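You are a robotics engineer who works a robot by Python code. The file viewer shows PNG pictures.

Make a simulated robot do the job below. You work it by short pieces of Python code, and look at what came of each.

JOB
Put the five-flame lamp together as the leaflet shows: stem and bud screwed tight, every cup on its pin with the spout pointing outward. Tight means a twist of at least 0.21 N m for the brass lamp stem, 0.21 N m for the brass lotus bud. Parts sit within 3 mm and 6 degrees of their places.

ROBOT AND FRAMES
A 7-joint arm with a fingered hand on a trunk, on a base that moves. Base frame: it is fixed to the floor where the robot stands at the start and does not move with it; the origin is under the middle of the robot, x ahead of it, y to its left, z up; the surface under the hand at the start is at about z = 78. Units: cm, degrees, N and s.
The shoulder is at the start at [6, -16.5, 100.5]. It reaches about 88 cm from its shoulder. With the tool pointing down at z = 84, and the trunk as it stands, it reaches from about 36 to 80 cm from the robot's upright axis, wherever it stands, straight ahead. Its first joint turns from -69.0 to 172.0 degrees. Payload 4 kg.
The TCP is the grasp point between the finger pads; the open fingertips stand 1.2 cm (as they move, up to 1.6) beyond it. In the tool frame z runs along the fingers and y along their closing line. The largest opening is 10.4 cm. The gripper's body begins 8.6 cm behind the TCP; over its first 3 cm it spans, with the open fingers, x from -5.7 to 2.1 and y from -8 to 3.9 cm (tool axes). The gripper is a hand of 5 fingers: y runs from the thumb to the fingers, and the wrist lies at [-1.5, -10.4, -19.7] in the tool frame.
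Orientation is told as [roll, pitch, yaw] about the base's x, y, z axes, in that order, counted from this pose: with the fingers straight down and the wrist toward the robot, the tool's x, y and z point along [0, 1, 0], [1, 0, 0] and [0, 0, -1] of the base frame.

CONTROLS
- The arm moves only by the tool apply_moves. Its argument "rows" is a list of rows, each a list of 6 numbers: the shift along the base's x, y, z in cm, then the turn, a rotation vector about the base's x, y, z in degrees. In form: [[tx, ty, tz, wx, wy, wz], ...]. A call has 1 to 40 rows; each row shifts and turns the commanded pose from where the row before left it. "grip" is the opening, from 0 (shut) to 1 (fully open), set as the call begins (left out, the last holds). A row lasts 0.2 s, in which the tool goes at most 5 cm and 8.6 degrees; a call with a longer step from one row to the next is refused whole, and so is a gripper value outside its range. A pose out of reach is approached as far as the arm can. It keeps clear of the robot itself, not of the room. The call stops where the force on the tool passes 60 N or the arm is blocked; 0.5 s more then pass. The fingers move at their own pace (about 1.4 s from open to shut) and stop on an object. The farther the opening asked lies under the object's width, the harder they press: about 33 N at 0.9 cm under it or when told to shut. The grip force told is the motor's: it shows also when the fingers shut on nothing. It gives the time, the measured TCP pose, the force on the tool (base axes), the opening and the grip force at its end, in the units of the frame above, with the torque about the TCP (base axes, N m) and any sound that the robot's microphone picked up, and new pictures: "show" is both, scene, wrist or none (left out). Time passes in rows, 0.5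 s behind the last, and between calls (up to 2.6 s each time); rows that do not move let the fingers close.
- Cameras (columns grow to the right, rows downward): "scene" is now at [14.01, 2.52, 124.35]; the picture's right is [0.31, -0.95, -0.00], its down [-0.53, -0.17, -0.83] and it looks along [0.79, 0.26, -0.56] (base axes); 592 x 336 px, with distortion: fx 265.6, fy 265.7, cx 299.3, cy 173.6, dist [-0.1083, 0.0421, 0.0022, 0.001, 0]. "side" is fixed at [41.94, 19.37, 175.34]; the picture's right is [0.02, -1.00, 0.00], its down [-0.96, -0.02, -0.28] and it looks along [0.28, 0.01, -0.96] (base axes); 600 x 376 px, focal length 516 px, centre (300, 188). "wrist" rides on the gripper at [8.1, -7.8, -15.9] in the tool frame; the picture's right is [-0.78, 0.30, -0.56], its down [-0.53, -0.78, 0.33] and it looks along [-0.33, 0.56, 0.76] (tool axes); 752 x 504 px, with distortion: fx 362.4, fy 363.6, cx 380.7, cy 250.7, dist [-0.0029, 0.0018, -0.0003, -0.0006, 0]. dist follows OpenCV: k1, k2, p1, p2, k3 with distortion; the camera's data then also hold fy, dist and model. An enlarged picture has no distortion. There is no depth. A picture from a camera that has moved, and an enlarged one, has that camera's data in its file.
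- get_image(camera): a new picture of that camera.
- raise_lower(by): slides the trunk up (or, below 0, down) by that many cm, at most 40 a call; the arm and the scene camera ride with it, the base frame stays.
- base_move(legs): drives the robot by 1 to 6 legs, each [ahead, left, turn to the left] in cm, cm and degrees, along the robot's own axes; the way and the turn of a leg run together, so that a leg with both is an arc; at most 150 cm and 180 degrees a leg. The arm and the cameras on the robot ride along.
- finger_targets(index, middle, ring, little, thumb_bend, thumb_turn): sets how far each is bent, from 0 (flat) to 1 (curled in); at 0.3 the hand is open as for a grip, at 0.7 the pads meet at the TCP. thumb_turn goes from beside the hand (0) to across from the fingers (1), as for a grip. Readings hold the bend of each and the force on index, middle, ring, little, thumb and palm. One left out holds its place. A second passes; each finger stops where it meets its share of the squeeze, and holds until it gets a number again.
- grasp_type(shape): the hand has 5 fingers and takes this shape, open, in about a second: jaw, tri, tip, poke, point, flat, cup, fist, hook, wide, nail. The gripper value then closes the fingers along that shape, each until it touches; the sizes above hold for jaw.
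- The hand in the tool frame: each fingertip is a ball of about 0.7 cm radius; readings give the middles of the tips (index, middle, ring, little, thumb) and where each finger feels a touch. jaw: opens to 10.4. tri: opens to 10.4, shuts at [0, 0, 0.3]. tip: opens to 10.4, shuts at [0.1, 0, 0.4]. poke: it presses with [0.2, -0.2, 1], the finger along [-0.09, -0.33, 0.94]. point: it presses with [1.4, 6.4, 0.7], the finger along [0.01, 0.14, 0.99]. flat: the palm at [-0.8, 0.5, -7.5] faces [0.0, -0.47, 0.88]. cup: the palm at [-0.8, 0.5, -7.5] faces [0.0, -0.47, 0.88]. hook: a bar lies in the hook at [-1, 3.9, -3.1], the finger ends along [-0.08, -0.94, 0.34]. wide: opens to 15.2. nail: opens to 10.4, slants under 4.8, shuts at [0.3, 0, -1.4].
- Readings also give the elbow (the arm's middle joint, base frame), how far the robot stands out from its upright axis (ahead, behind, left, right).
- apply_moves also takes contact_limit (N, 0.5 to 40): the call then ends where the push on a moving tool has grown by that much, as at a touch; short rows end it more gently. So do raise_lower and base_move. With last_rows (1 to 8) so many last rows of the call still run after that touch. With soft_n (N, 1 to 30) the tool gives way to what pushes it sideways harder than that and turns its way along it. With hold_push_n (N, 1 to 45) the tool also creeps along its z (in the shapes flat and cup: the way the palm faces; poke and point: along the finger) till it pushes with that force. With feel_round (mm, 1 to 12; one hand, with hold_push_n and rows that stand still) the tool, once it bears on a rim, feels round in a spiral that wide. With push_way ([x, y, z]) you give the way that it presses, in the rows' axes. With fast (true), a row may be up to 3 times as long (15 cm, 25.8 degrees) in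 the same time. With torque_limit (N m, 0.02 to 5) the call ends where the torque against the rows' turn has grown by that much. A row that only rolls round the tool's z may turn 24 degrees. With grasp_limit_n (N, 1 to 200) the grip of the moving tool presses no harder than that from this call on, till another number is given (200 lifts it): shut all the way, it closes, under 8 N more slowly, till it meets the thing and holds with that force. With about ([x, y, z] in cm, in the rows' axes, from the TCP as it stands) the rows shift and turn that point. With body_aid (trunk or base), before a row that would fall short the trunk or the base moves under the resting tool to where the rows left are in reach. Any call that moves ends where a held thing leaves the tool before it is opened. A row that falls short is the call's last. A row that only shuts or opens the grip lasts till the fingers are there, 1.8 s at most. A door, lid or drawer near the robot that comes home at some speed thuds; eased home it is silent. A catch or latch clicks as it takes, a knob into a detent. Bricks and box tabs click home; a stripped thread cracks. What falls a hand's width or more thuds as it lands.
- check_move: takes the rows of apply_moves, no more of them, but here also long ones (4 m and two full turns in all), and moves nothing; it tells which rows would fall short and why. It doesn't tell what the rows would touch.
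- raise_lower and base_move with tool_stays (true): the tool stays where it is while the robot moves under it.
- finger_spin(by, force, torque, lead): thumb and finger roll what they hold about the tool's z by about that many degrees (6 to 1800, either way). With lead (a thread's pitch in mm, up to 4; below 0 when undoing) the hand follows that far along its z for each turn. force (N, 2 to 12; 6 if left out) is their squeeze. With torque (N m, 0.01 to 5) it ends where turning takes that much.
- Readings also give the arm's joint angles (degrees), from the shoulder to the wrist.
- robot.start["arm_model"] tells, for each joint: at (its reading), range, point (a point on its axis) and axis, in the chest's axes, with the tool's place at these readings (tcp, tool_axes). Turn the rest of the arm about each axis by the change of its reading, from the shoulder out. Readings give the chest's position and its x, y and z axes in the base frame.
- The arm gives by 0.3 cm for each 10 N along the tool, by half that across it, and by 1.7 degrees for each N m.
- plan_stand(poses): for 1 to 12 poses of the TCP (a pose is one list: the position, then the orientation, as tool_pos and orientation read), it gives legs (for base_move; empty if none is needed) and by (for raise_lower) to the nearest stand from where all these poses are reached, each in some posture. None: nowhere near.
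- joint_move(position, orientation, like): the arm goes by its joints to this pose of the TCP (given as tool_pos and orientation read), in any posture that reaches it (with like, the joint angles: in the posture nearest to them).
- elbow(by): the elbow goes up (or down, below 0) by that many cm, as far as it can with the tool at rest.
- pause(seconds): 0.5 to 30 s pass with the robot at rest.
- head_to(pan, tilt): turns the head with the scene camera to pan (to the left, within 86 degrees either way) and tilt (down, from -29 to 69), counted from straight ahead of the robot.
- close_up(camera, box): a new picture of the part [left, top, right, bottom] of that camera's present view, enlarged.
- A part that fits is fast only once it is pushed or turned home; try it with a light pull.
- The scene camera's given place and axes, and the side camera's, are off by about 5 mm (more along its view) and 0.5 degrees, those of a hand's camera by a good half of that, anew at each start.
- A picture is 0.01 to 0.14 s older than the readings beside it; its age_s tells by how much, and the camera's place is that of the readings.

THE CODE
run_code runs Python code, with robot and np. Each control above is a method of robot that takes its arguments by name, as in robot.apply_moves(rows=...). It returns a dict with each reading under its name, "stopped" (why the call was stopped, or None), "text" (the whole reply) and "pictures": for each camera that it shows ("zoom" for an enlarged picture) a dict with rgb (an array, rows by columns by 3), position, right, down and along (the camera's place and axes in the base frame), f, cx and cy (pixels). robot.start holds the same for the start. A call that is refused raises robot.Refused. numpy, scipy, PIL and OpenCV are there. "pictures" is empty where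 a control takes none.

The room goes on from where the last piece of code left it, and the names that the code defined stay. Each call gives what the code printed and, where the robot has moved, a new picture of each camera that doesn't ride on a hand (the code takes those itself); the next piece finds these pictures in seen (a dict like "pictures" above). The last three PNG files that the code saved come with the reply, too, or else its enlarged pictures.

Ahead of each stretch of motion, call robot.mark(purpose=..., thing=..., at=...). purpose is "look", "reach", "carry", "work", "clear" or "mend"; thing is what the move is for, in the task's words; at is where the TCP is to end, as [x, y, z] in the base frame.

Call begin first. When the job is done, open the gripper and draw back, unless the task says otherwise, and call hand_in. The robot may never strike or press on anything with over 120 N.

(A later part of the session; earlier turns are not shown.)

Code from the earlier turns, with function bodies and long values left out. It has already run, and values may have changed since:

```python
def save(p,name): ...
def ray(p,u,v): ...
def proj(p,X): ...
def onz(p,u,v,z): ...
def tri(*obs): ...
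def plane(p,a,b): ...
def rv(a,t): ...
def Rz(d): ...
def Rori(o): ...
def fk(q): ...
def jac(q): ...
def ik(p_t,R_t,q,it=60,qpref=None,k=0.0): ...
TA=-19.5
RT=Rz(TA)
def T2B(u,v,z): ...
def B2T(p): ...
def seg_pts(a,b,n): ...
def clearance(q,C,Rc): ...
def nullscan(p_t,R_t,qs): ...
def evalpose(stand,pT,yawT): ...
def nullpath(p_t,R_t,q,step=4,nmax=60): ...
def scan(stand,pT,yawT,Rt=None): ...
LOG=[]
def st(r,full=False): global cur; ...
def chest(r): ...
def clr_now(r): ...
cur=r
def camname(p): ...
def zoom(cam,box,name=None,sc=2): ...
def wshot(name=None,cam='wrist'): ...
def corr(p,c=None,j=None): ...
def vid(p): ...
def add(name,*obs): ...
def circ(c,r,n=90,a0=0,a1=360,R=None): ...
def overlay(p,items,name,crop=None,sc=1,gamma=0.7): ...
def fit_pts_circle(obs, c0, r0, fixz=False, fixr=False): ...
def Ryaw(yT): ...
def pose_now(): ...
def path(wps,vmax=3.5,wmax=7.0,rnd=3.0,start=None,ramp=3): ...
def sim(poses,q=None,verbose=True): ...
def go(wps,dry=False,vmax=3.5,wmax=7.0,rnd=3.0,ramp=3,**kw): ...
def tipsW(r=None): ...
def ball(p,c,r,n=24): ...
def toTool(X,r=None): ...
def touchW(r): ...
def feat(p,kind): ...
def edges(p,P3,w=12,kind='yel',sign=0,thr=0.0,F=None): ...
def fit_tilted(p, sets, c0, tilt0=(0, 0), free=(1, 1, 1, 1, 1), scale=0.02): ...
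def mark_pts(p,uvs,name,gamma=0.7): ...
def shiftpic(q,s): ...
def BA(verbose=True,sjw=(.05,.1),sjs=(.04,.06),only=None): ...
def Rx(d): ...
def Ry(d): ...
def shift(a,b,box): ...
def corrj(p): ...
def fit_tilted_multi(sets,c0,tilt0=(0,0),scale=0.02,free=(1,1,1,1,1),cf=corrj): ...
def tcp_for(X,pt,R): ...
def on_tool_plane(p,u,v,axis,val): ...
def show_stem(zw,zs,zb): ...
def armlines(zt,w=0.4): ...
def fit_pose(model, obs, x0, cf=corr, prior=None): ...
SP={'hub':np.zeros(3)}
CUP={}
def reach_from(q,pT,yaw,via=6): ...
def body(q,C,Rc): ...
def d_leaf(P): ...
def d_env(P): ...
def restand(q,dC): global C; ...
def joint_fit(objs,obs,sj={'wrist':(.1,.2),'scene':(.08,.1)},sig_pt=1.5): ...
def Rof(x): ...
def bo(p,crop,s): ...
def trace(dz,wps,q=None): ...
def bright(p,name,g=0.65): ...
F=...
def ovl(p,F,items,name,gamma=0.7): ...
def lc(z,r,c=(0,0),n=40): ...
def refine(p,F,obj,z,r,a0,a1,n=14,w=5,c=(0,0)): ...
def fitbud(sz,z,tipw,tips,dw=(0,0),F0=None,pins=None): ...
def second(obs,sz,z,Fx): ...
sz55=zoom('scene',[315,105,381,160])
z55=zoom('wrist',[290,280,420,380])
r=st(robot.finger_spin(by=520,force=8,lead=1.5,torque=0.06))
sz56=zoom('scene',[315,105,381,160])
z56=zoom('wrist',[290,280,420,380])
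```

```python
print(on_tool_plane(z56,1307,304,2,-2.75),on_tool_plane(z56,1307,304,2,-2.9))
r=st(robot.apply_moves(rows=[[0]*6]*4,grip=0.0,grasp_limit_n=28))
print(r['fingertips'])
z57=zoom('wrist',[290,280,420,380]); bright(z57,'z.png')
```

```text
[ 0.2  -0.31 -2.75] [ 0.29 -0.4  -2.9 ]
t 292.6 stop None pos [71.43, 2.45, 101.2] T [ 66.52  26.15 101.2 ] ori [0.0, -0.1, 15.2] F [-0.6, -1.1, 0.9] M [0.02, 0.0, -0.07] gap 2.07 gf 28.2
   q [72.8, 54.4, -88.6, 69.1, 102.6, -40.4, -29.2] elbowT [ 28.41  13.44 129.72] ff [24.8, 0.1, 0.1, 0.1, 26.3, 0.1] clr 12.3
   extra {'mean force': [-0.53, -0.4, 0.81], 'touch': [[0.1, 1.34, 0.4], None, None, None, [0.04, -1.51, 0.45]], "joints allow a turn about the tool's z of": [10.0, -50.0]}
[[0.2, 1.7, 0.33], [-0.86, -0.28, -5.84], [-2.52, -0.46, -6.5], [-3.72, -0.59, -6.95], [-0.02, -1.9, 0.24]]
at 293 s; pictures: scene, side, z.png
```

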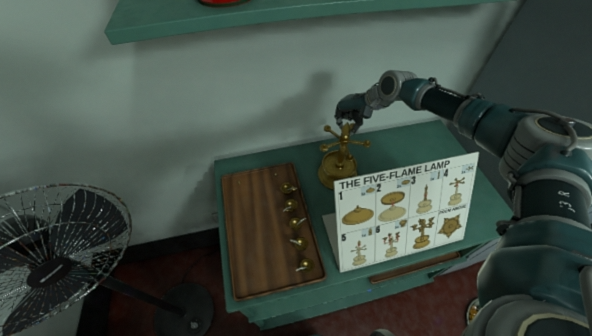

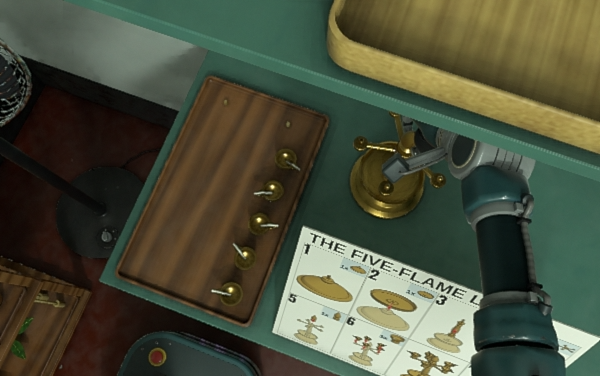

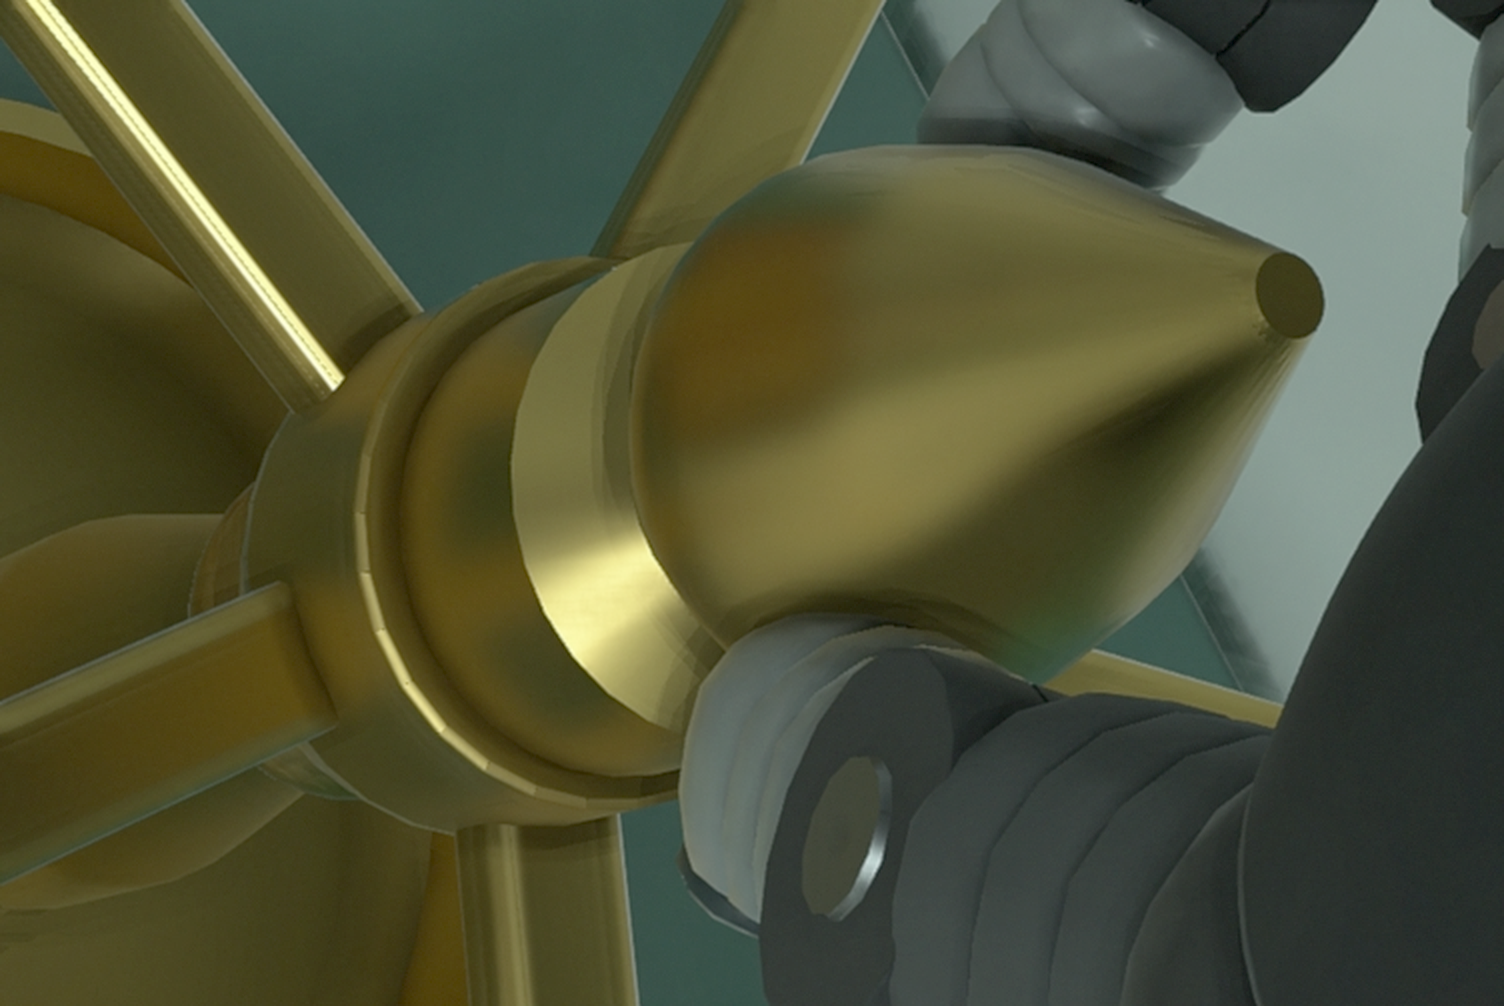

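```python
print(robot.check_move(rows=[[0,0,0,0,0,-2.0]]*40)['text'])
print(robot.check_move(rows=[[0,0,0,0,0,-4.0]]*30)['text'])
```

```text
every row is in reach
fingertips at the last pose, as now bent (base frame): [[72.2, 1.0, 100.8], [70.5, 2.4, 107.0], [68.9, 1.9, 107.7], [67.8, 1.5, 108.2], [70.6, 4.2, 100.9]]
every row is in reach
fingertips at the last pose, as now bent (base frame): [[71.1, 0.8, 100.8], [70.6, 3.1, 107.0], [69.1, 3.7, 107.7], [68.0, 4.1, 108.2], [71.9, 4.3, 100.9]]
at 293 s; pictures: scene, side
```

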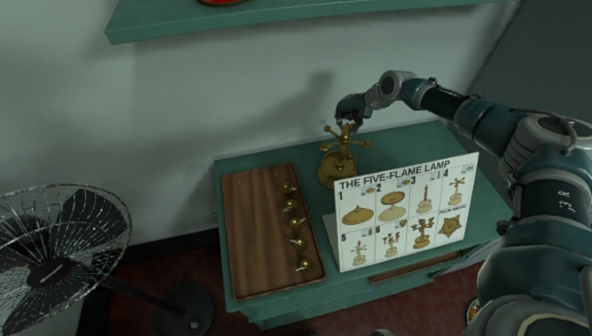

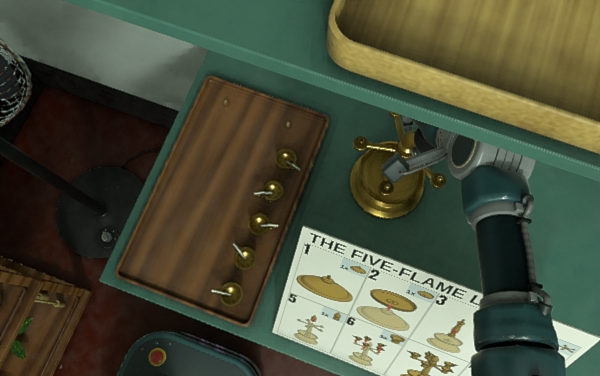

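```python
p0,R0_=pose_now(); ab=R0_@np.array([0.1,-0.12,0.35])
r=st(robot.apply_moves(rows=[[0,0,0,0,0,-1.75]]*20,torque_limit=0.3,about=[float(a) for a in ab]))
print(r['fingertips'])
sz58=zoom('scene',[315,105,381,160]); bright(sz58,'sz.png',0.75)
z58=zoom('wrist',[200,220,420,480]); bright(z58,'z.png')
```

```text
t 298.0 stop stopped in row 15: the torque grew by the amount asked; the commanded pose is now the measured one pos [71.4, 2.1, 101.33] T [ 66.6   25.81 101.33] ori [0.0, -0.5, -7.9] F [0.6, -2.7, 0.7] M [-0.03, -0.08, 0.32] gap 1.97 gf 27.8
   q [77.5, 56.7, -97.2, 79.3, 73.1, -35.3, 20.4] elbowT [ 27.23  12.18 131.74] ff [22.9, 0.0, 0.0, 0.0, 23.6, 0.1] clr 13.1
   extra {'touch': [[0.17, 1.14, 0.33], None, None, None, [0.24, -1.56, 0.39]], "joints allow a turn about the tool's z of": [140.0, -70.0], 'stopped in row 15': 'the torque grew by the amount asked; the commanded pose is now the measured one'}
[[0.05, 1.65, 0.27], [-0.89, -0.17, -5.91], [-2.52, -0.39, -6.63], [-3.69, -0.61, -7.12], [0.11, -1.84, 0.34]]
at 298 s; pictures: scene, side, sz.png, z.png
```

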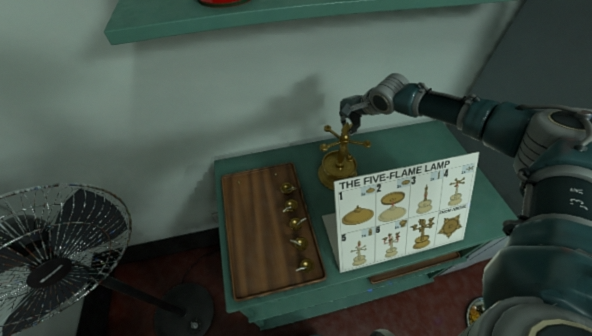

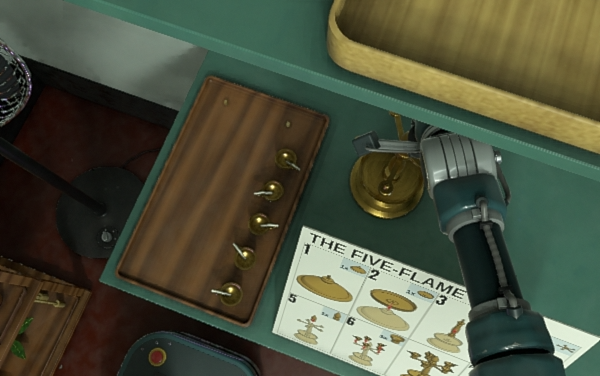

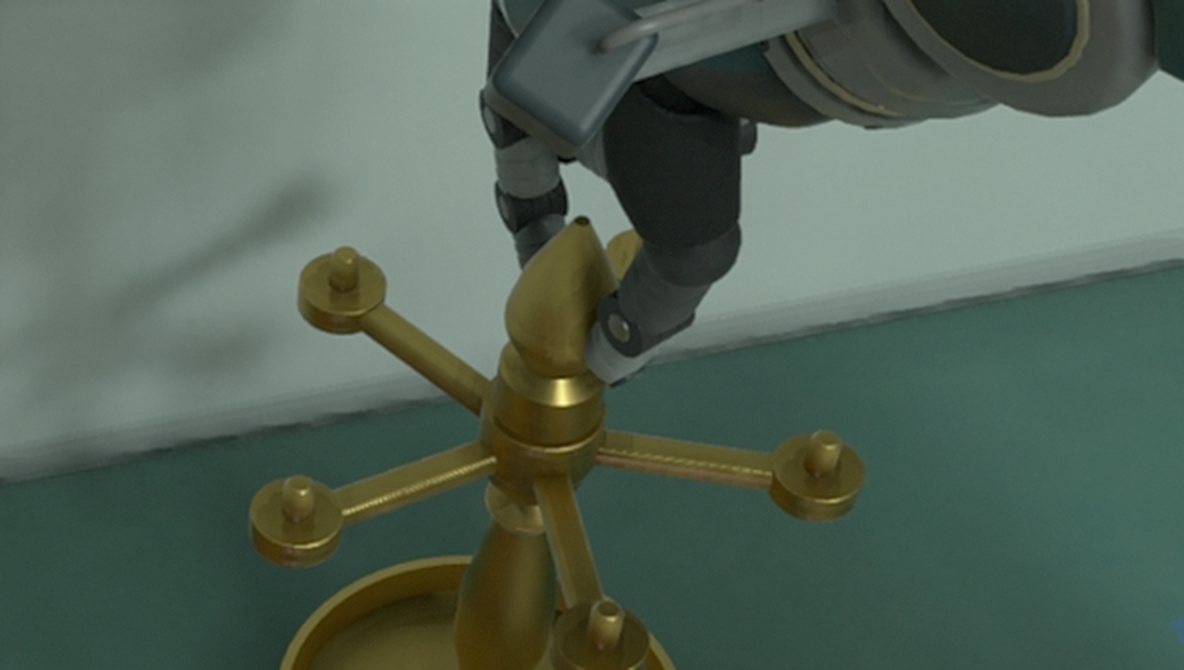

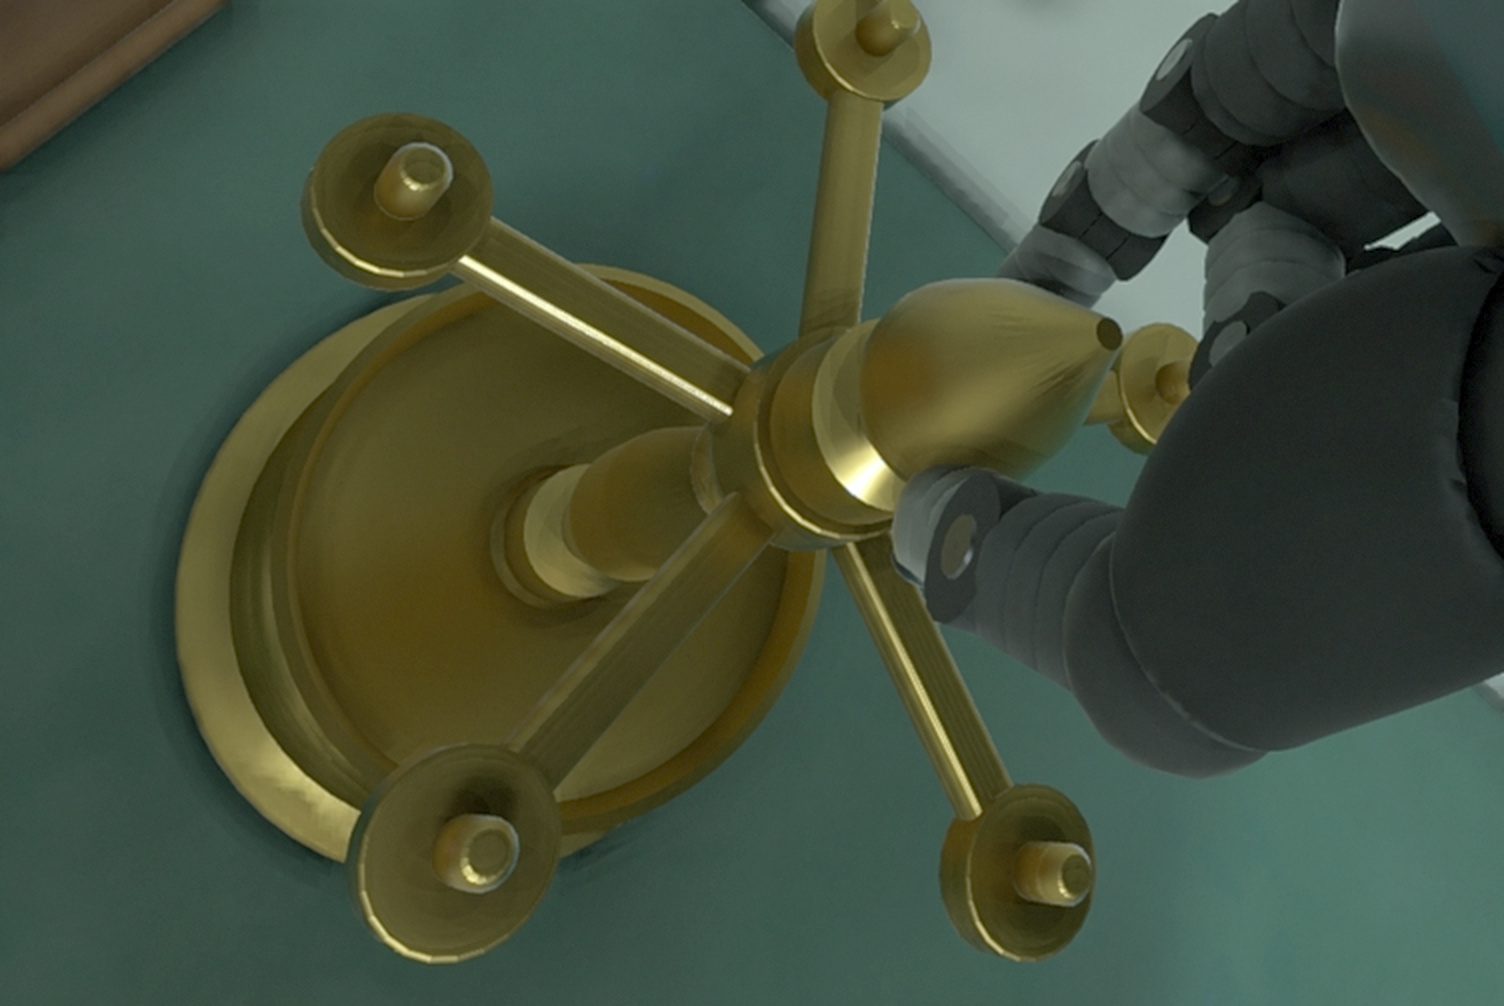

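```python
obs=[('pt',sz58,'sp',SP['pd'],346,254),('pt',sz58,'sp',SP['pc'],298,484),('pt',sz58,'sp',SP['pa'],606,608),('pt',sz58,'sp',SP['pb'],826,438),
('pt',z58,'sp',SP['pd'],900,18),('pt',z58,'sp',SP['pc'],426,168),('pt',z58,'sp',SP['pa'],488,853),('pt',z58,'sp',SP['pb'],1071,874),
('pt',z58,'sp',[0,0,6.38],1108,333),('pt',sz58,'sp',[0,0,6.38],582,221)]
F5=joint_fit({'sp':(F['sp'],np.array([.2,.2,.2,.4,.4,3]))},obs)
SPP=F5['sp']
PIN={k:SPP[:3]+Rof(SPP)@SP[n] for k,n in zip('ABCDE',['pd','pc','pa','pb','pe'])}
PANG={k:(SPP[5]-TA+72*i+180)%360-180 for i,k in enumerate('ABCDE')}
for k in PIN: print(k,PIN[k],B2T(PIN[k]),round(PANG[k],1))
print(CUP)
C,Rc=chest(cur)
def chain(wps,q=None,start=None):
    rows,poses=path(wps,start=start); q=np.array(cur['joint angles'],float) if q is None else q; cl=[];ok=True
    for p,R in poses:
        q,o=ik(Rc.T@(B2T(p)-C),Rc.T@RT.T@R,q); ok&=o; cl.append(clearance(q,C,Rc))
    return q,ok,min(cl),poses[-1]
q=None;s=None
for c,yw,k in [('c5',-50,'D'),('c3',-20,'E'),('c2',-19,'A'),('c4',-13,'C'),('c1',0,'B')]:
    pc,ang=CUP[c]; pc=np.array(pc)
    q,ok,cl,s=chain([(np.r_[pc[:2],105],Ryaw(yw)),(np.r_[pc[:2],81.75],Ryaw(yw))],q,s); print(c,'pick',yw,ok,round(cl,1),np.round(q))
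    y2=PANG[k]-(ang-yw)
    q,ok,cl,s=chain([(np.r_[pc[:2],108],Ryaw(yw)),(np.r_[PIN[k][:2],108],Ryaw(y2)),(np.r_[PIN[k][:2],99.7],Ryaw(y2))],q,s); print('   place',k,round(y2),ok,round(cl,1),np.round(q))
```

```text
res [0.3, 0.9, 0.5, 0.6, 0.8, 0.6, 0.3, 0.2, 0.2, 0.9]
sp [71.17  2.68 97.54  0.34  0.35  8.93] +- [0.09 0.09 0.09 0.21 0.19 0.17]
A [78.29  3.8  97.7 ] [72.53 29.71 97.7 ] 28.4
B [72.31  9.79 97.77] [64.89 33.36 97.77] 100.4
C [64.76  5.95 97.79] [59.06 27.23 97.79] 172.4
D [66.08 -2.41 97.74] [63.09 19.79 97.74] -115.6
E [74.44 -3.74 97.68] [71.41 21.32 97.68] -43.6
{'c1': (array([48.9 , 31.5 , 81.73]), np.float64(101.02824390871729)), 'c2': (array([55.34, 29.21, 81.73]), np.float64(60.77562565141137)), 'c3': (array([61.7 , 26.95, 81.73]), np.float64(-76.33648850662001)), 'c4': (array([68.12, 24.64, 81.73]), np.float64(120.92558224059638)), 'c5': (array([74.4 , 22.41, 81.73]), np.float64(-109.66781106412337))}
c5 pick -50 True 5.1 [  58.   14. -100.   57.   33.  -72.  117.]
   place D -56 True 5.5 [ 73.  53. -92.  83.  43. -75.  99.]
c3 pick -20 True 2.3 [  54.   34. -107.   96.   12.  -71.  114.]
   place E 13 True 3.2 [ 73.  48. -90.  56.  93. -36.  -8.]
c2 pick -19 True 0.8 [  51.   37. -110.  106.    6.  -77.  119.]
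   place A -51 True 3.0 [ 73.  31. -89.  59.  43. -73.  91.]
c4 pick -13 True 2.8 [  55.   32. -101.   84.   16.  -59.  100.]
   place C 39 True 3.1 [ 73.  64. -95.  86. 100. -34. -26.]
c1 pick 0 False -1.1 [  4.  43. -62. 115. -14. -64.  76.]
   place B -1 False 3.1 [ 29.  -4.  17.  89.  -2. -80. -16.]
at 298 s; pictures: none, as the robot has not moved
```

```python
print(C)
def worst(q,C=C):
    P,rad=body(q,C,Rc); d=d_env(P)-rad; i=d.argmin(); return round(d[i],1),int(i)
q0=np.array([78,55,-100,83,55,-43,53.])
for c in ['c5','c4','c3','c2','c1']:
    pc=np.array(CUP[c][0])
    for yw in [20,10,0,-10,-20,-35,-50,-70]:
        rows,poses=path([(np.r_[pc[:2],100],Ryaw(yw)),(np.r_[pc[:2],81.75],Ryaw(yw))],start=(np.array([71.2,2.7,106]),Ryaw(-20)))
        q=q0.copy(); ok=True; w=(99,0)
        for p,R in poses:
            q,o=ik(Rc.T@(B2T(p)-C),Rc.T@RT.T@R,q); ok&=o; w=min(w,worst(q))
        print(c,yw,'o',round((CUP[c][1]-yw+180)%360-180),ok,w,np.round(q),'elb',np.round(C+Rc@fk(q)[2][3]))
```

```text
[  2.02  55.51 136.08]
c5 20 o -130 True (np.float64(-2.7), 17) [  25.   44. -126.   33.   12.   40.   22.] elb [ 30.  24. 115.]
c5 10 o -120 True (np.float64(-2.1), 17) [  24.   43. -126.   35.    2.   34.   39.] elb [ 30.  24. 115.]
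c5 0 o -110 True (np.float64(-0.7), 17) [  24.   41. -126.   35.   -4.   27.   52.] elb [ 30.  25. 115.]
c5 -10 o -100 True (np.float64(0.8), 16) [  24.   39. -127.   35.   -8.   20.   63.] elb [ 31.  26. 114.]
c5 -20 o -90 True (np.float64(2.0), 15) [  25.   37. -127.   34.   -9.   13.   73.] elb [ 31.  28. 114.]
c5 -35 o -75 True (np.float64(3.4), 14) [  26.   33. -127.   29.   -9.    3.   84.] elb [ 32.  30. 114.]
c5 -50 o -60 True (np.float64(4.5), 12) [  27.   27. -126.   23.   -8.   -4.   94.] elb [ 33.  33. 114.]
c5 -70 o -40 True (np.float64(6.1), 12) [  28.   19. -123.   10.   -5.  -11.  105.] elb [ 34.  38. 114.]
c4 20 o 101 True (np.float64(-1.2), 19) [  20.   51. -127.   49.   -0.   35.   35.] elb [ 27.  20. 115.]
c4 10 o 111 True (np.float64(0.1), 19) [  19.   50. -127.   50.   -8.   28.   49.] elb [ 27.  21. 115.]
c4 0 o 121 True (np.float64(1.6), 18) [  20.   48. -128.   51.  -12.   21.   61.] elb [ 27.  22. 114.]
c4 -10 o 131 True (np.float64(2.6), 18) [  20.   46. -129.   50.  -14.   13.   71.] elb [ 28.  23. 114.]
c4 -20 o 141 True (np.float64(3.8), 18) [  21.   44. -130.   49.  -14.    6.   80.] elb [ 28.  24. 114.]
c4 -35 o 156 True (np.float64(5.3), 16) [  22.   39. -130.   46.  -13.   -4.   91.] elb [ 29.  26. 113.]
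c4 -50 o 171 True (np.float64(5.9), 15) [  22.   35. -128.   41.  -10.  -13.  101.] elb [ 30.  29. 113.]
c4 -70 o -169 True (np.float64(6.1), 31) [  23.   28. -124.   32.   -6.  -21.  113.] elb [ 31.  32. 112.]
c3 20 o -96 True (np.float64(1.2), 26) [  14.   57. -128.   62.  -11.   31.   46.] elb [ 23.  17. 115.]
c3 10 o -86 True (np.float64(2.6), 27) [  15.   56. -129.   63.  -17.   23.   58.] elb [ 24.  18. 115.]
c3 0 o -76 True (np.float64(2.6), 31) [  15.   54. -131.   63.  -19.   15.   69.] elb [ 24.  19. 114.]
c3 -10 o -66 True (np.float64(2.3), 31) [  16.   51. -132.   63.  -20.    7.   78.] elb [ 25.  20. 114.]
c3 -20 o -56 True (np.float64(2.1), 31) [  17.   49. -133.   62.  -19.   -1.   86.] elb [ 26.  21. 113.]
c3 -35 o -41 True (np.float64(2.0), 31) [  17.   44. -133.   59.  -16.  -11.   97.] elb [ 27.  24. 113.]
c3 -50 o -26 True (np.float64(1.8), 31) [  18.   40. -131.   55.  -13.  -19.  107.] elb [ 28.  26. 112.]
c3 -70 o -6 True (np.float64(1.6), 31) [  17.   34. -127.   47.   -7.  -28.  120.] elb [ 29.  29. 111.]
c2 20 o 41 True (np.float64(-0.5), 31) [   9.   62. -131.   72.  -22.   27.   55.] elb [ 20.  15. 115.]
c2 10 o 51 True (np.float64(-0.7), 31) [  10.   60. -133.   73.  -25.   18.   66.] elb [ 21.  16. 115.]
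c2 0 o 61 True (np.float64(-0.9), 31) [  11.   58. -134.   73.  -27.   10.   75.] elb [ 22.  17. 114.]
c2 -10 o 71 True (np.float64(-1.0), 31) [  11.   55. -136.   72.  -26.    1.   84.] elb [ 22.  18. 114.]
c2 -20 o 81 True (np.float64(-1.1), 31) [  12.   52. -136.   71.  -25.   -6.   92.] elb [ 23.  20. 113.]
c2 -35 o 96 True (np.float64(-1.2), 31) [  13.   48. -136.   69.  -21.  -16.  103.] elb [ 24.  22. 112.]
c2 -50 o 111 True (np.float64(-1.2), 31) [  13.   44. -134.   65.  -16.  -25.  113.] elb [ 25.  24. 111.]
c2 -70 o 131 True (np.float64(-1.0), 31) [  12.   39. -129.   59.   -9.  -34.  126.] elb [ 26.  27. 110.]
c1 20 o 81 True (np.float64(-1.6), 31) [   4.   66. -135.   80.  -33.   22.   63.] elb [ 18.  14. 116.]
c1 10 o 91 True (np.float64(-1.6), 31) [   5.   63. -137.   81.  -35.   13.   73.] elb [ 18.  15. 115.]
c1 0 o 101 True (np.float64(-1.5), 31) [   6.   61. -139.   81.  -35.    4.   82.] elb [ 19.  16. 114.]
c1 -10 o 111 True (np.float64(-1.4), 31) [   7.   58. -140.   80.  -34.   -4.   90.] elb [ 20.  17. 113.]
c1 -20 o 121 True (np.float64(-1.3), 31) [   8.   55. -141.   79.  -31.  -12.   98.] elb [ 21.  18. 113.]
c1 -35 o 136 True (np.float64(-1.1), 31) [   9.   50. -141.   77.  -26.  -22.  109.] elb [ 22.  21. 111.]
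c1 -50 o 151 True (np.float64(-0.9), 31) [   9.   46. -138.   74.  -20.  -30.  120.] elb [ 23.  23. 110.]
c1 -70 o 171 True (np.float64(-1.0), 31) [   7.   41. -132.   69.  -12.  -38.  133.] elb [ 23.  25. 109.]
at 298 s; pictures: none, as the robot has not moved
```

```python
q0=np.array(robot.start['arm_model']['at'],float)
pp,RR,_,_=fk(np.array(cur['joint angles'])); print(C+Rc@pp,B2T(cur['tool_pos']))
qs=np.array([78,55,-100,83,55,-43,53.])
for c in ['c5','c4','c3','c2','c1']:
    pc=np.array(CUP[c][0])
    for yw in [20,10,0,-10,-20,-35,-50,-70]:
        rows,poses=path([(np.r_[pc[:2],100],Ryaw(yw)),(np.r_[pc[:2],81.75],Ryaw(yw))],start=(np.array([71.2,2.7,106]),Ryaw(-20)))
        q=qs.copy(); ok=True; w=(99,0)
        for p,R in poses:
            q,o=ik(Rc.T@(B2T(p)-C),Rc.T@RT.T@R,q); ok&=o; w=min(w,worst(q))
        print(c,yw,'o',round((CUP[c][1]-yw+180)%360-180),ok,float(w[0]),w[1],np.round(q),'elb',np.round(C+Rc@fk(q)[2][3]))
```

```text
[ 66.31  25.96 101.37] [ 66.6   25.81 101.33]
c5 20 o -130 True -1.2 18 [  60.   30. -103.   67.   36.  -25.   55.] elb [ 34.  24. 120.]
c5 10 o -120 True -1.3 17 [  59.   29. -103.   69.   28.  -33.   71.] elb [ 34.  24. 120.]
c5 0 o -110 True -0.3 17 [  59.   28. -103.   70.   25.  -41.   83.] elb [ 34.  25. 120.]
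c5 -10 o -100 True 1.1 17 [  60.   26. -104.   69.   24.  -48.   92.] elb [ 35.  26. 120.]
c5 -20 o -90 True 2.4 16 [  60.   23. -104.   68.   26.  -55.  100.] elb [ 35.  28. 120.]
c5 -35 o -75 True 4.0 15 [  60.   19. -104.   64.   30.  -64.  110.] elb [ 36.  30. 119.]
c5 -50 o -60 True 5.3 13 [  59.   14. -102.   57.   35.  -72.  118.] elb [ 36.  33. 119.]
c5 -70 o -40 True 6.9 12 [ 59.   6. -99.  44.  41. -79. 127.] elb [ 37.  38. 118.]
c4 20 o 101 True -1.4 19 [  57.   38. -103.   83.   20.  -32.   69.] elb [ 31.  20. 120.]
c4 10 o 111 True 0.0 19 [  57.   36. -104.   84.   16.  -40.   82.] elb [ 32.  21. 120.]
c4 0 o 121 True 1.3 18 [  57.   34. -105.   85.   15.  -48.   92.] elb [ 32.  22. 120.]
c4 -10 o 131 True 2.5 18 [  58.   32. -106.   84.   17.  -56.  101.] elb [ 33.  23. 120.]
c4 -20 o 141 True 3.7 17 [  58.   29. -106.   83.   19.  -63.  109.] elb [ 34.  24. 119.]
c4 -35 o 156 True 5.0 15 [  58.   25. -106.   80.   24.  -72.  119.] elb [ 34.  27. 119.]
c4 -50 o 171 True 5.7 14 [  58.   21. -104.   75.   31.  -79.  128.] elb [ 35.  29. 118.]
c4 -70 o -169 True 6.1 12 [  57.   15. -101.   66.   39.  -87.  138.] elb [ 36.  32. 118.]
c3 20 o -96 True 1.2 26 [  54.   43. -105.   96.    9.  -39.   80.] elb [ 29.  17. 120.]
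c3 10 o -86 True 2.6 27 [  54.   41. -107.   97.    7.  -48.   91.] elb [ 29.  18. 120.]
c3 0 o -76 True 2.6 31 [  55.   39. -108.   97.    8.  -56.  100.] elb [ 30.  19. 120.]
c3 -10 o -66 True 2.3 31 [  56.   36. -109.   97.   10.  -63.  108.] elb [ 31.  21. 119.]
c3 -20 o -56 True 2.1 31 [  56.   33. -109.   96.   13.  -70.  116.] elb [ 32.  22. 119.]
c3 -35 o -41 True 2.0 31 [  56.   29. -109.   93.   20.  -79.  126.] elb [ 33.  24. 118.]
c3 -50 o -26 True 1.8 31 [  56.   25. -107.   89.   27.  -86.  136.] elb [ 34.  27. 118.]
c3 -70 o -6 True 1.6 31 [  55.   21. -103.   81.   36.  -94.  147.] elb [ 34.  29. 117.]
c2 20 o 41 True -0.5 31 [  51.   47. -109.  106.   -2.  -46.   88.] elb [ 26.  16. 120.]
c2 10 o 51 True -0.7 31 [  51.   45. -110.  107.   -2.  -55.   97.] elb [ 27.  17. 120.]
c2 0 o 61 True -0.9 31 [  52.   42. -112.  107.   -0.  -63.  106.] elb [ 28.  18. 119.]
c2 -10 o 71 True -1.0 31 [  53.   39. -113.  107.    3.  -71.  114.] elb [ 29.  19. 119.]
c2 -20 o 81 True -1.1 31 [  53.   36. -113.  106.    7.  -78.  122.] elb [ 30.  21. 118.]
c2 -35 o 96 True -1.2 31 [  53.   32. -112.  103.   15.  -86.  133.] elb [ 31.  23. 118.]
c2 -50 o 111 True -1.2 31 [  53.   28. -110.   99.   23.  -93.  143.] elb [ 32.  25. 117.]
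c2 -70 o 131 True -1.0 31 [  55.   24. -109.   93.   37.  -97.  158.] elb [ 34.  28. 117.]
c1 20 o 81 True -1.6 31 [  47.   50. -113.  114.  -12.  -53.   94.] elb [ 24.  15. 119.]
c1 10 o 91 True -1.6 31 [  48.   47. -115.  115.  -10.  -62.  103.] elb [ 25.  16. 119.]
c1 0 o 101 True -1.5 31 [  48.   44. -116.  115.   -8.  -71.  112.] elb [ 27.  17. 118.]
c1 -10 o 111 True -1.4 31 [  49.   40. -117.  114.   -4.  -78.  120.] elb [ 28.  19. 117.]
c1 -20 o 121 True -1.3 31 [  49.   37. -117.  113.    1.  -85.  128.] elb [ 29.  20. 117.]
c1 -35 o 136 True -1.1 31 [  49.   33. -116.  111.   10.  -93.  139.] elb [ 30.  22. 116.]
c1 -50 o 151 True -0.9 31 [  54.   27. -119.  108.   23.  -97.  155.] elb [ 32.  25. 117.]
c1 -70 o 171 False -1.0 31 [  55.   23. -117.  103.   38. -100.  170.] elb [ 34.  27. 117.]
at 298 s; pictures: none, as the robot has not moved
```

```python
def go2(wps,pre=0,post=0,dry=False,vmax=3.5,wmax=7.0,rnd=3.0,ramp=3,**kw):
    rows,poses=path(wps,vmax,wmax,rnd,ramp=ramp); rows=[[0.]*6]*pre+rows+[[0.]*6]*post
    c=robot.check_move(rows=rows)
    print(len(rows),'rows;',c['text'].split('\n')[0] if 'every row' in c['text'] else c['text']); sim(poses)
    if dry: print(np.round([B2T(p) for p,R in poses],1).tolist()); return
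    if 'every row is in reach' not in c['text']: raise RuntimeError(c['text'])
    return st(robot.apply_moves(rows=rows,**kw))
p0,R0_=pose_now(); pc=CUP['c5'][0]
wps=[(p0+[0,0.5,6.5],R0_),(np.array([73.6,18,105]),Ryaw(-35)),(np.r_[pc[:2],93],Ryaw(-50)),(np.r_[pc[:2],85.0],Ryaw(-50))]
go2(wps,pre=2,dry=True,rnd=2.5)
```

```text
19 rows; every row is in reach
sim ok True clr [12.9 11.8  9.8  9.5  9.9 10.3 10.6 10.9 10.8 11.2 11.7 11.2 11.4 10.3  8.3  7.1  6.5] q [  62.   17. -101.   64.   35.  -76.  118.] elbow [ 36.88  31.3  120.15]
[[66.6, 25.9, 102.5], [66.5, 26.1, 104.7], [66.3, 26.8, 107.1], [66.0, 28.6, 107.4], [65.5, 30.9, 107.0], [65.1, 33.1, 106.6], [64.6, 35.3, 106.2], [64.2, 37.5, 105.8], [63.7, 39.7, 105.3], [63.4, 41.6, 104.1], [63.1, 42.9, 101.3], [63.0, 44.1, 98.2], [62.8, 45.2, 95.0], [62.7, 45.9, 91.7], [62.6, 46.0, 88.4], [62.6, 46.0, 86.1], [62.6, 46.0, 85.0]]
at 298 s; pictures: scene, side
```

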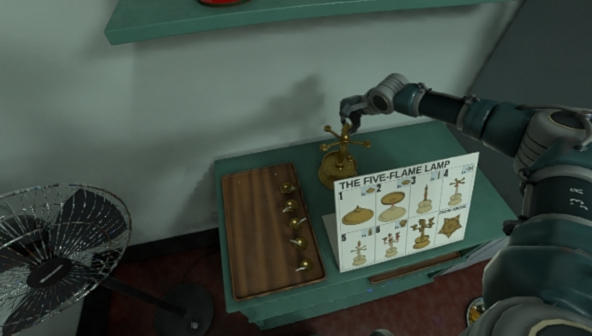

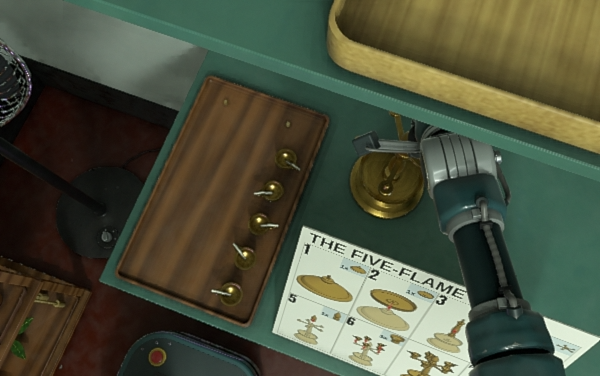

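```python
rows,poses=path(wps,3.5,7.0,2.5)
robot.mark(purpose="clear",thing="brass lotus bud",at=[71.4,2.6,107.0])
r=st(robot.apply_moves(rows=[[0.]*6]*2,grip=0.53))
assert r['finger_gap']>3.6
robot.mark(purpose="reach",thing="cup",at=[74.4,22.41,81.75])
r=go2(wps,rnd=2.5)
print(r['fingertips'])
w60=zoom('wrist',[250,220,490,440]); bright(w60,'z.png')
s=wshot(None,'scene'); u,v=proj(corr(s),CUP['c5'][0]); print(u,v)
s60=zoom('scene',[u-33,v-25,u+33,v+25]); bright(s60,'sz.png',0.75)
```

```text
t 299.5 stop None pos [71.28, 2.39, 101.38] T [ 66.39  26.05 101.38] ori [0.1, -0.4, -8.3] F [-0.6, 0.1, 0.1] M [-0.01, -0.03, -0.01] gap 5.63 gf 0.0
   q [77.5, 56.6, -97.2, 79.3, 72.8, -35.4, 21.2] elbowT [ 27.88  12.3  131.56] ff [0.1, 0.0, 0.0, 0.0, 0.0, 0.0] clr 13.2
   extra {'mean force': [0.11, -1.28, 0.26], "joints allow a turn about the tool's z of": [140.0, -70.0]}
17 rows; every row is in reach
sim ok True clr [13.1 11.7  9.7  9.5  9.9 10.3 10.6 10.9 10.8 11.2 11.7 11.2 11.4 10.4  8.4  7.1  6.6] q [  62.   17. -101.   64.   35.  -76.  118.] elbow [ 36.81  31.39 120.2 ]
t 303.4 stop None pos [74.33, 22.31, 84.93] T [62.62 45.84 84.93] ori [-0.2, -0.1, -69.4] F [-0.1, 0.0, -0.6] M [0.0, 0.02, -0.01] gap 5.61 gf 0.0
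   q [61.2, 17.4, -99.1, 64.4, 33.6, -76.8, 117.3] elbowT [ 36.79  31.61 119.98] ff [0.0, 0.1, 0.1, 0.1, 0.0, 0.0] clr 6.5
   extra {"joints allow a turn about the tool's z of": [50.0, -90.0]}
[[0.05, 3.59, 0.42], [-0.84, -0.37, -4.73], [-2.51, -0.69, -5.64], [-3.66, -0.9, -6.21], [0.08, -3.63, 0.26]]
287.4315829836639 187.59525991295558
at 303 s; pictures: scene, side, z.png, sz.png
```

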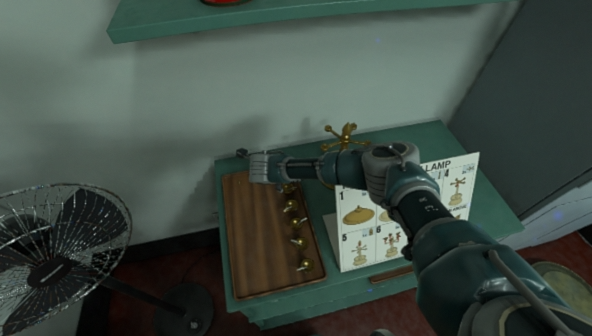

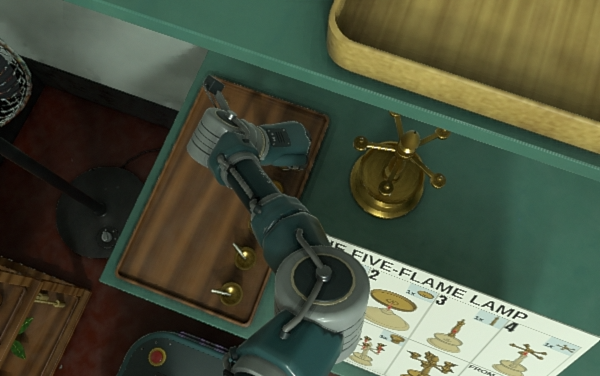

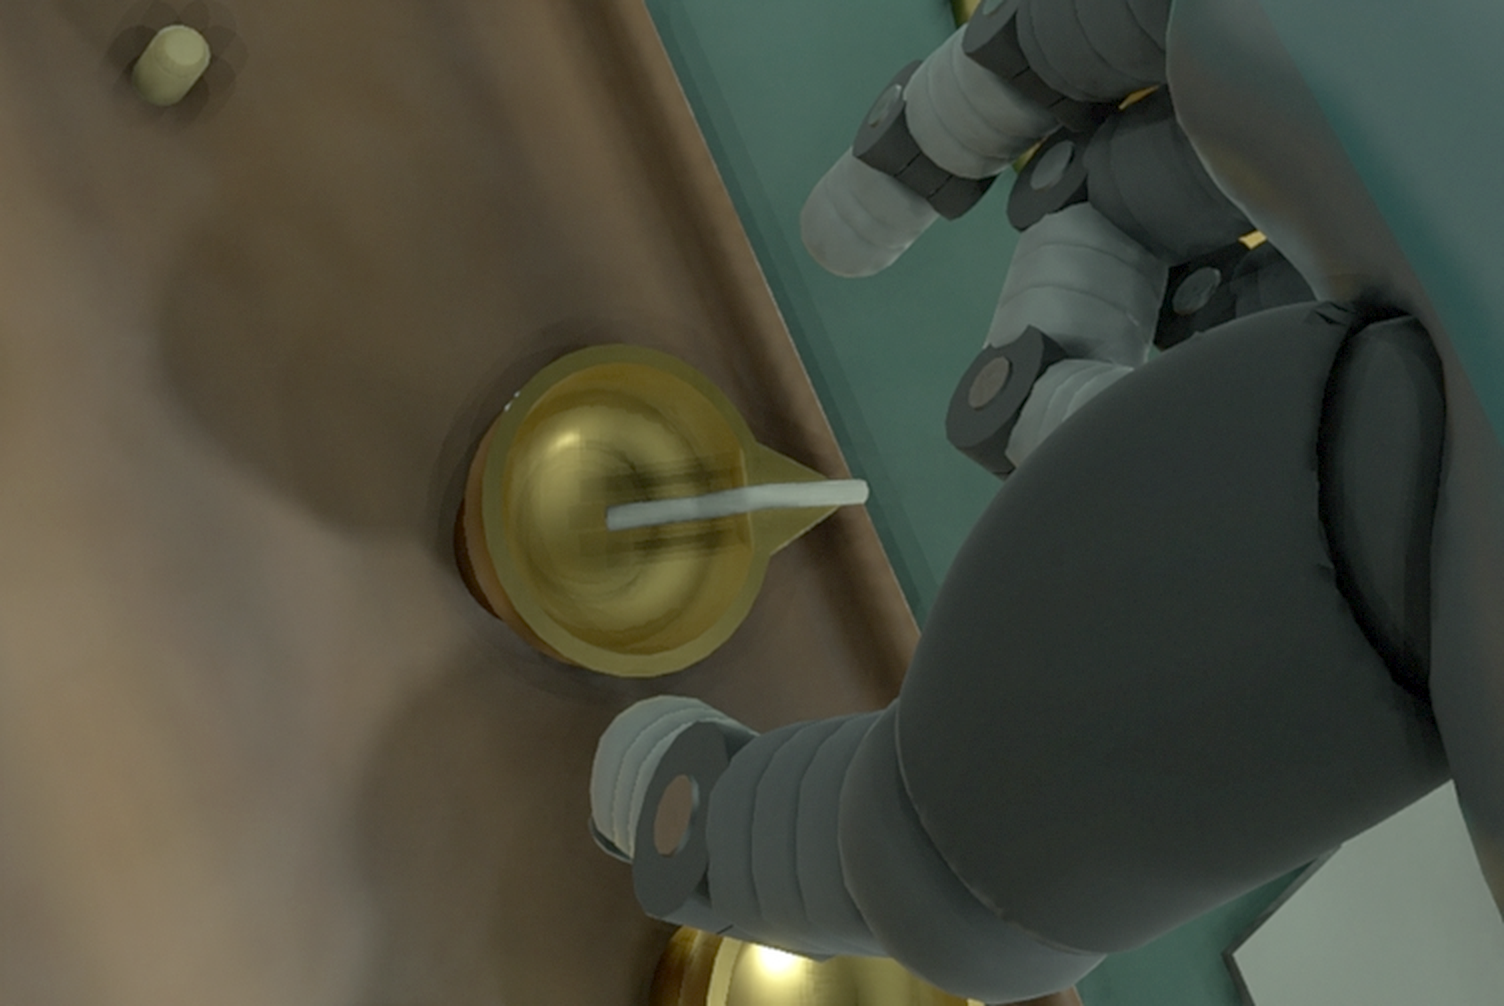

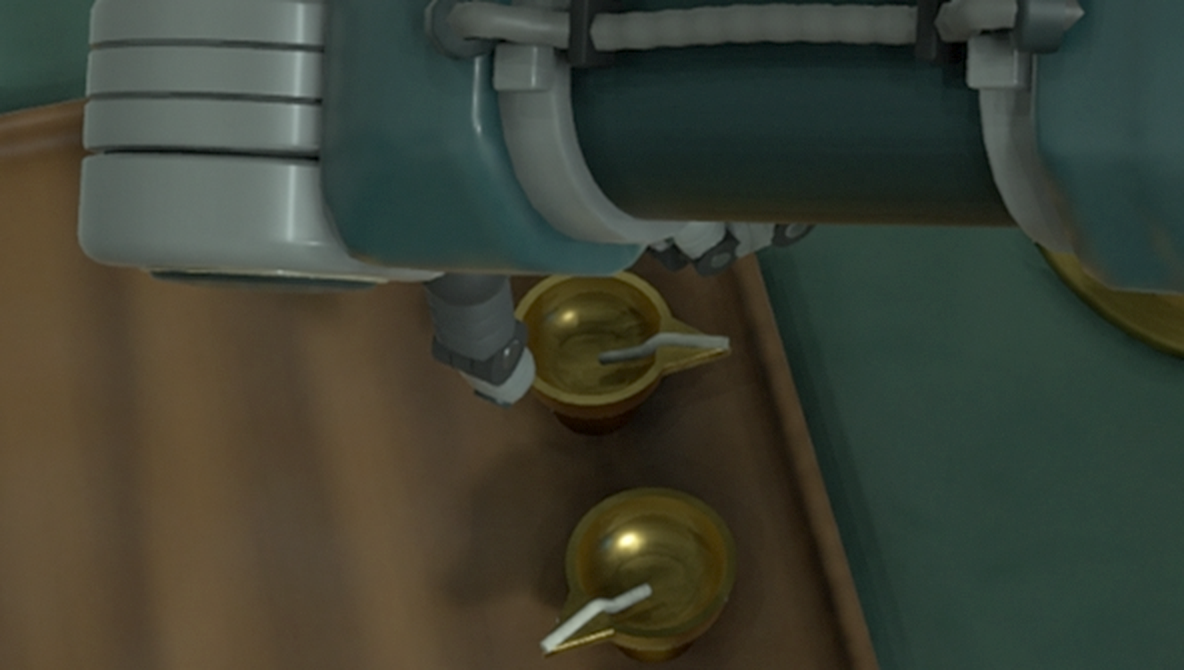

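```python
oc=[(615,345),(560,358),(515,400),(488,470),(483,520),(500,590),(545,648),(630,676),(700,660),(745,615),(720,390),(670,355)]
ic=[(620,362),(560,378),(515,430),(498,510),(520,595),(570,643),(635,656),(700,635),(740,585),(690,380)]
so=[(515,312),(540,283),(630,274),(662,298),(657,380),(620,402),(575,404),(535,385)]
pri={'cup':(np.r_[CUP['c5'][0],0,0,CUP['c5'][1]+TA],np.array([.4,.4,.15,.3,.3,.01]))}
for ro,ri in [(2.05,1.8),(2.1,1.85),(2.15,1.9)]:
    G=joint_fit(pri,[('circ',w60,'cup',[0,0,0],ro,oc),('circ',w60,'cup',[0,0,0],ri,ic),('circ',s60,'cup',[0,0,0],ro,so)])
G=joint_fit(pri,[('circ',w60,'cup',[0,0,0],2.1,oc),('circ',w60,'cup',[0,0,0],1.85,ic),('circ',s60,'cup',[0,0,0],2.1,so)])
qw=corr(w60,None,G['_J'][vid(w60)]); qs_=corr(s60,None,G['_J'][vid(s60)]); c=G['cup'][:3]
for nm,pts in [('outer',refine(w60,G,'cup',0,2.1,40,320,n=20)),('inner',refine(w60,G,'cup',0,1.85,40,320,n=20))]:
    P=np.array([onz(qw,u,v,c[2]) for u,v in pts])-c; print(nm,np.round(np.hypot(P[:,0],P[:,1]),2))
def loc(X,x): return (X-x[:3])@Rof(x)
for nm,uv in [('c1',(757,441)),('c2',(772,556)),('e1',(826,478)),('e2',(838,507)),('in1',(744,449)),('in2',(751,543))]: print(nm,loc(onz(qw,*uv,c[2]),G['cup']))
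print('wick tip',loc(tri((qw,866,490),(qs_,728,343))[0],G['cup']),'wick in',loc(tri((qw,608,519),(qs_,600,359))[0],G['cup']),'bend',loc(tri((qw,752,499),(qs_,662,340))[0],G['cup']))
print('spout tip scene',loc(onz(qs_,731,352,c[2]),G['cup']))
ovl(w60,G,[('cup',np.r_[lc(0,2.1),lc(0,1.85)]),('cup',np.r_[lc(-3.0,1.2),lc(-0.6,2.1)])],'z.png')
ovl(s60,G,[('cup',np.r_[lc(0,2.1),lc(0,1.85)]),('cup',np.r_[lc(-3.0,1.2),lc(-0.6,2.1)])],'sz.png')
def camTool(p,q,X):
    """point X (in the frame of the fitted camera q) expressed in the tool frame, through the wrist camera"""
    q0_=corr(p); M=np.array([q['right'],q['down'],q['along']]); M0=np.array([q0_['right'],q0_['down'],q0_['along']])
    W=q0_['position']+M0.T@(M@(np.array(X)-q['position'])); return (W-p['_tp'])@Rori(p['_to'])
print('tool',camTool(w60,qw,c))
```

```text
res [1.1, 1.6, 0.9]
cup [  74.52   22.62   81.93   -0.25   -0.25 -129.17] +- [0.11 0.12 0.12 0.35 0.34 0.01]
res [1.2, 1.4, 0.5]
cup [  74.49   22.42   81.65   -0.13   -0.21 -129.17] +- [0.11 0.1  0.1  0.3  0.33 0.01]
res [1.2, 1.3, 0.8]
cup [  74.48   22.24   81.31   -0.06   -0.14 -129.17] +- [0.11 0.11 0.14 0.29 0.31 0.01]
res [1.2, 1.4, 0.5]
cup [  74.49   22.42   81.65   -0.13   -0.21 -129.17] +- [0.11 0.1  0.1  0.3  0.33 0.01]
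outer [2.12 2.12 2.11 2.11 2.1  2.1  2.08 2.11 2.11 2.06 2.07 2.07 2.07 2.06 2.08 2.08 2.08 2.09 2.1  2.1 ]
inner [1.87 1.87 1.86 1.86 1.85 1.85 1.84 1.8  1.83 1.8  1.82 1.8  1.81 1.81 1.8  1.81 1.82 1.83 1.84 1.85]
c1 [ 2.01  0.76 -0.  ]
c2 [ 2.01 -0.77  0.  ]
e1 [3.07 0.22 0.  ]
e2 [ 3.21 -0.18  0.  ]
in1 [ 1.78  0.66 -0.  ]
in2 [ 1.71 -0.58  0.  ]
wick tip [ 3.49 -0.04  0.28] wick in [ 0.17 -0.04 -1.02] bend [ 1.78 -0.01  0.06]
spout tip scene [ 3.56 -0.15  0.  ]
tool [ 0.26 -0.02  3.31]
at 303 s; pictures: z.png, sz.png
```

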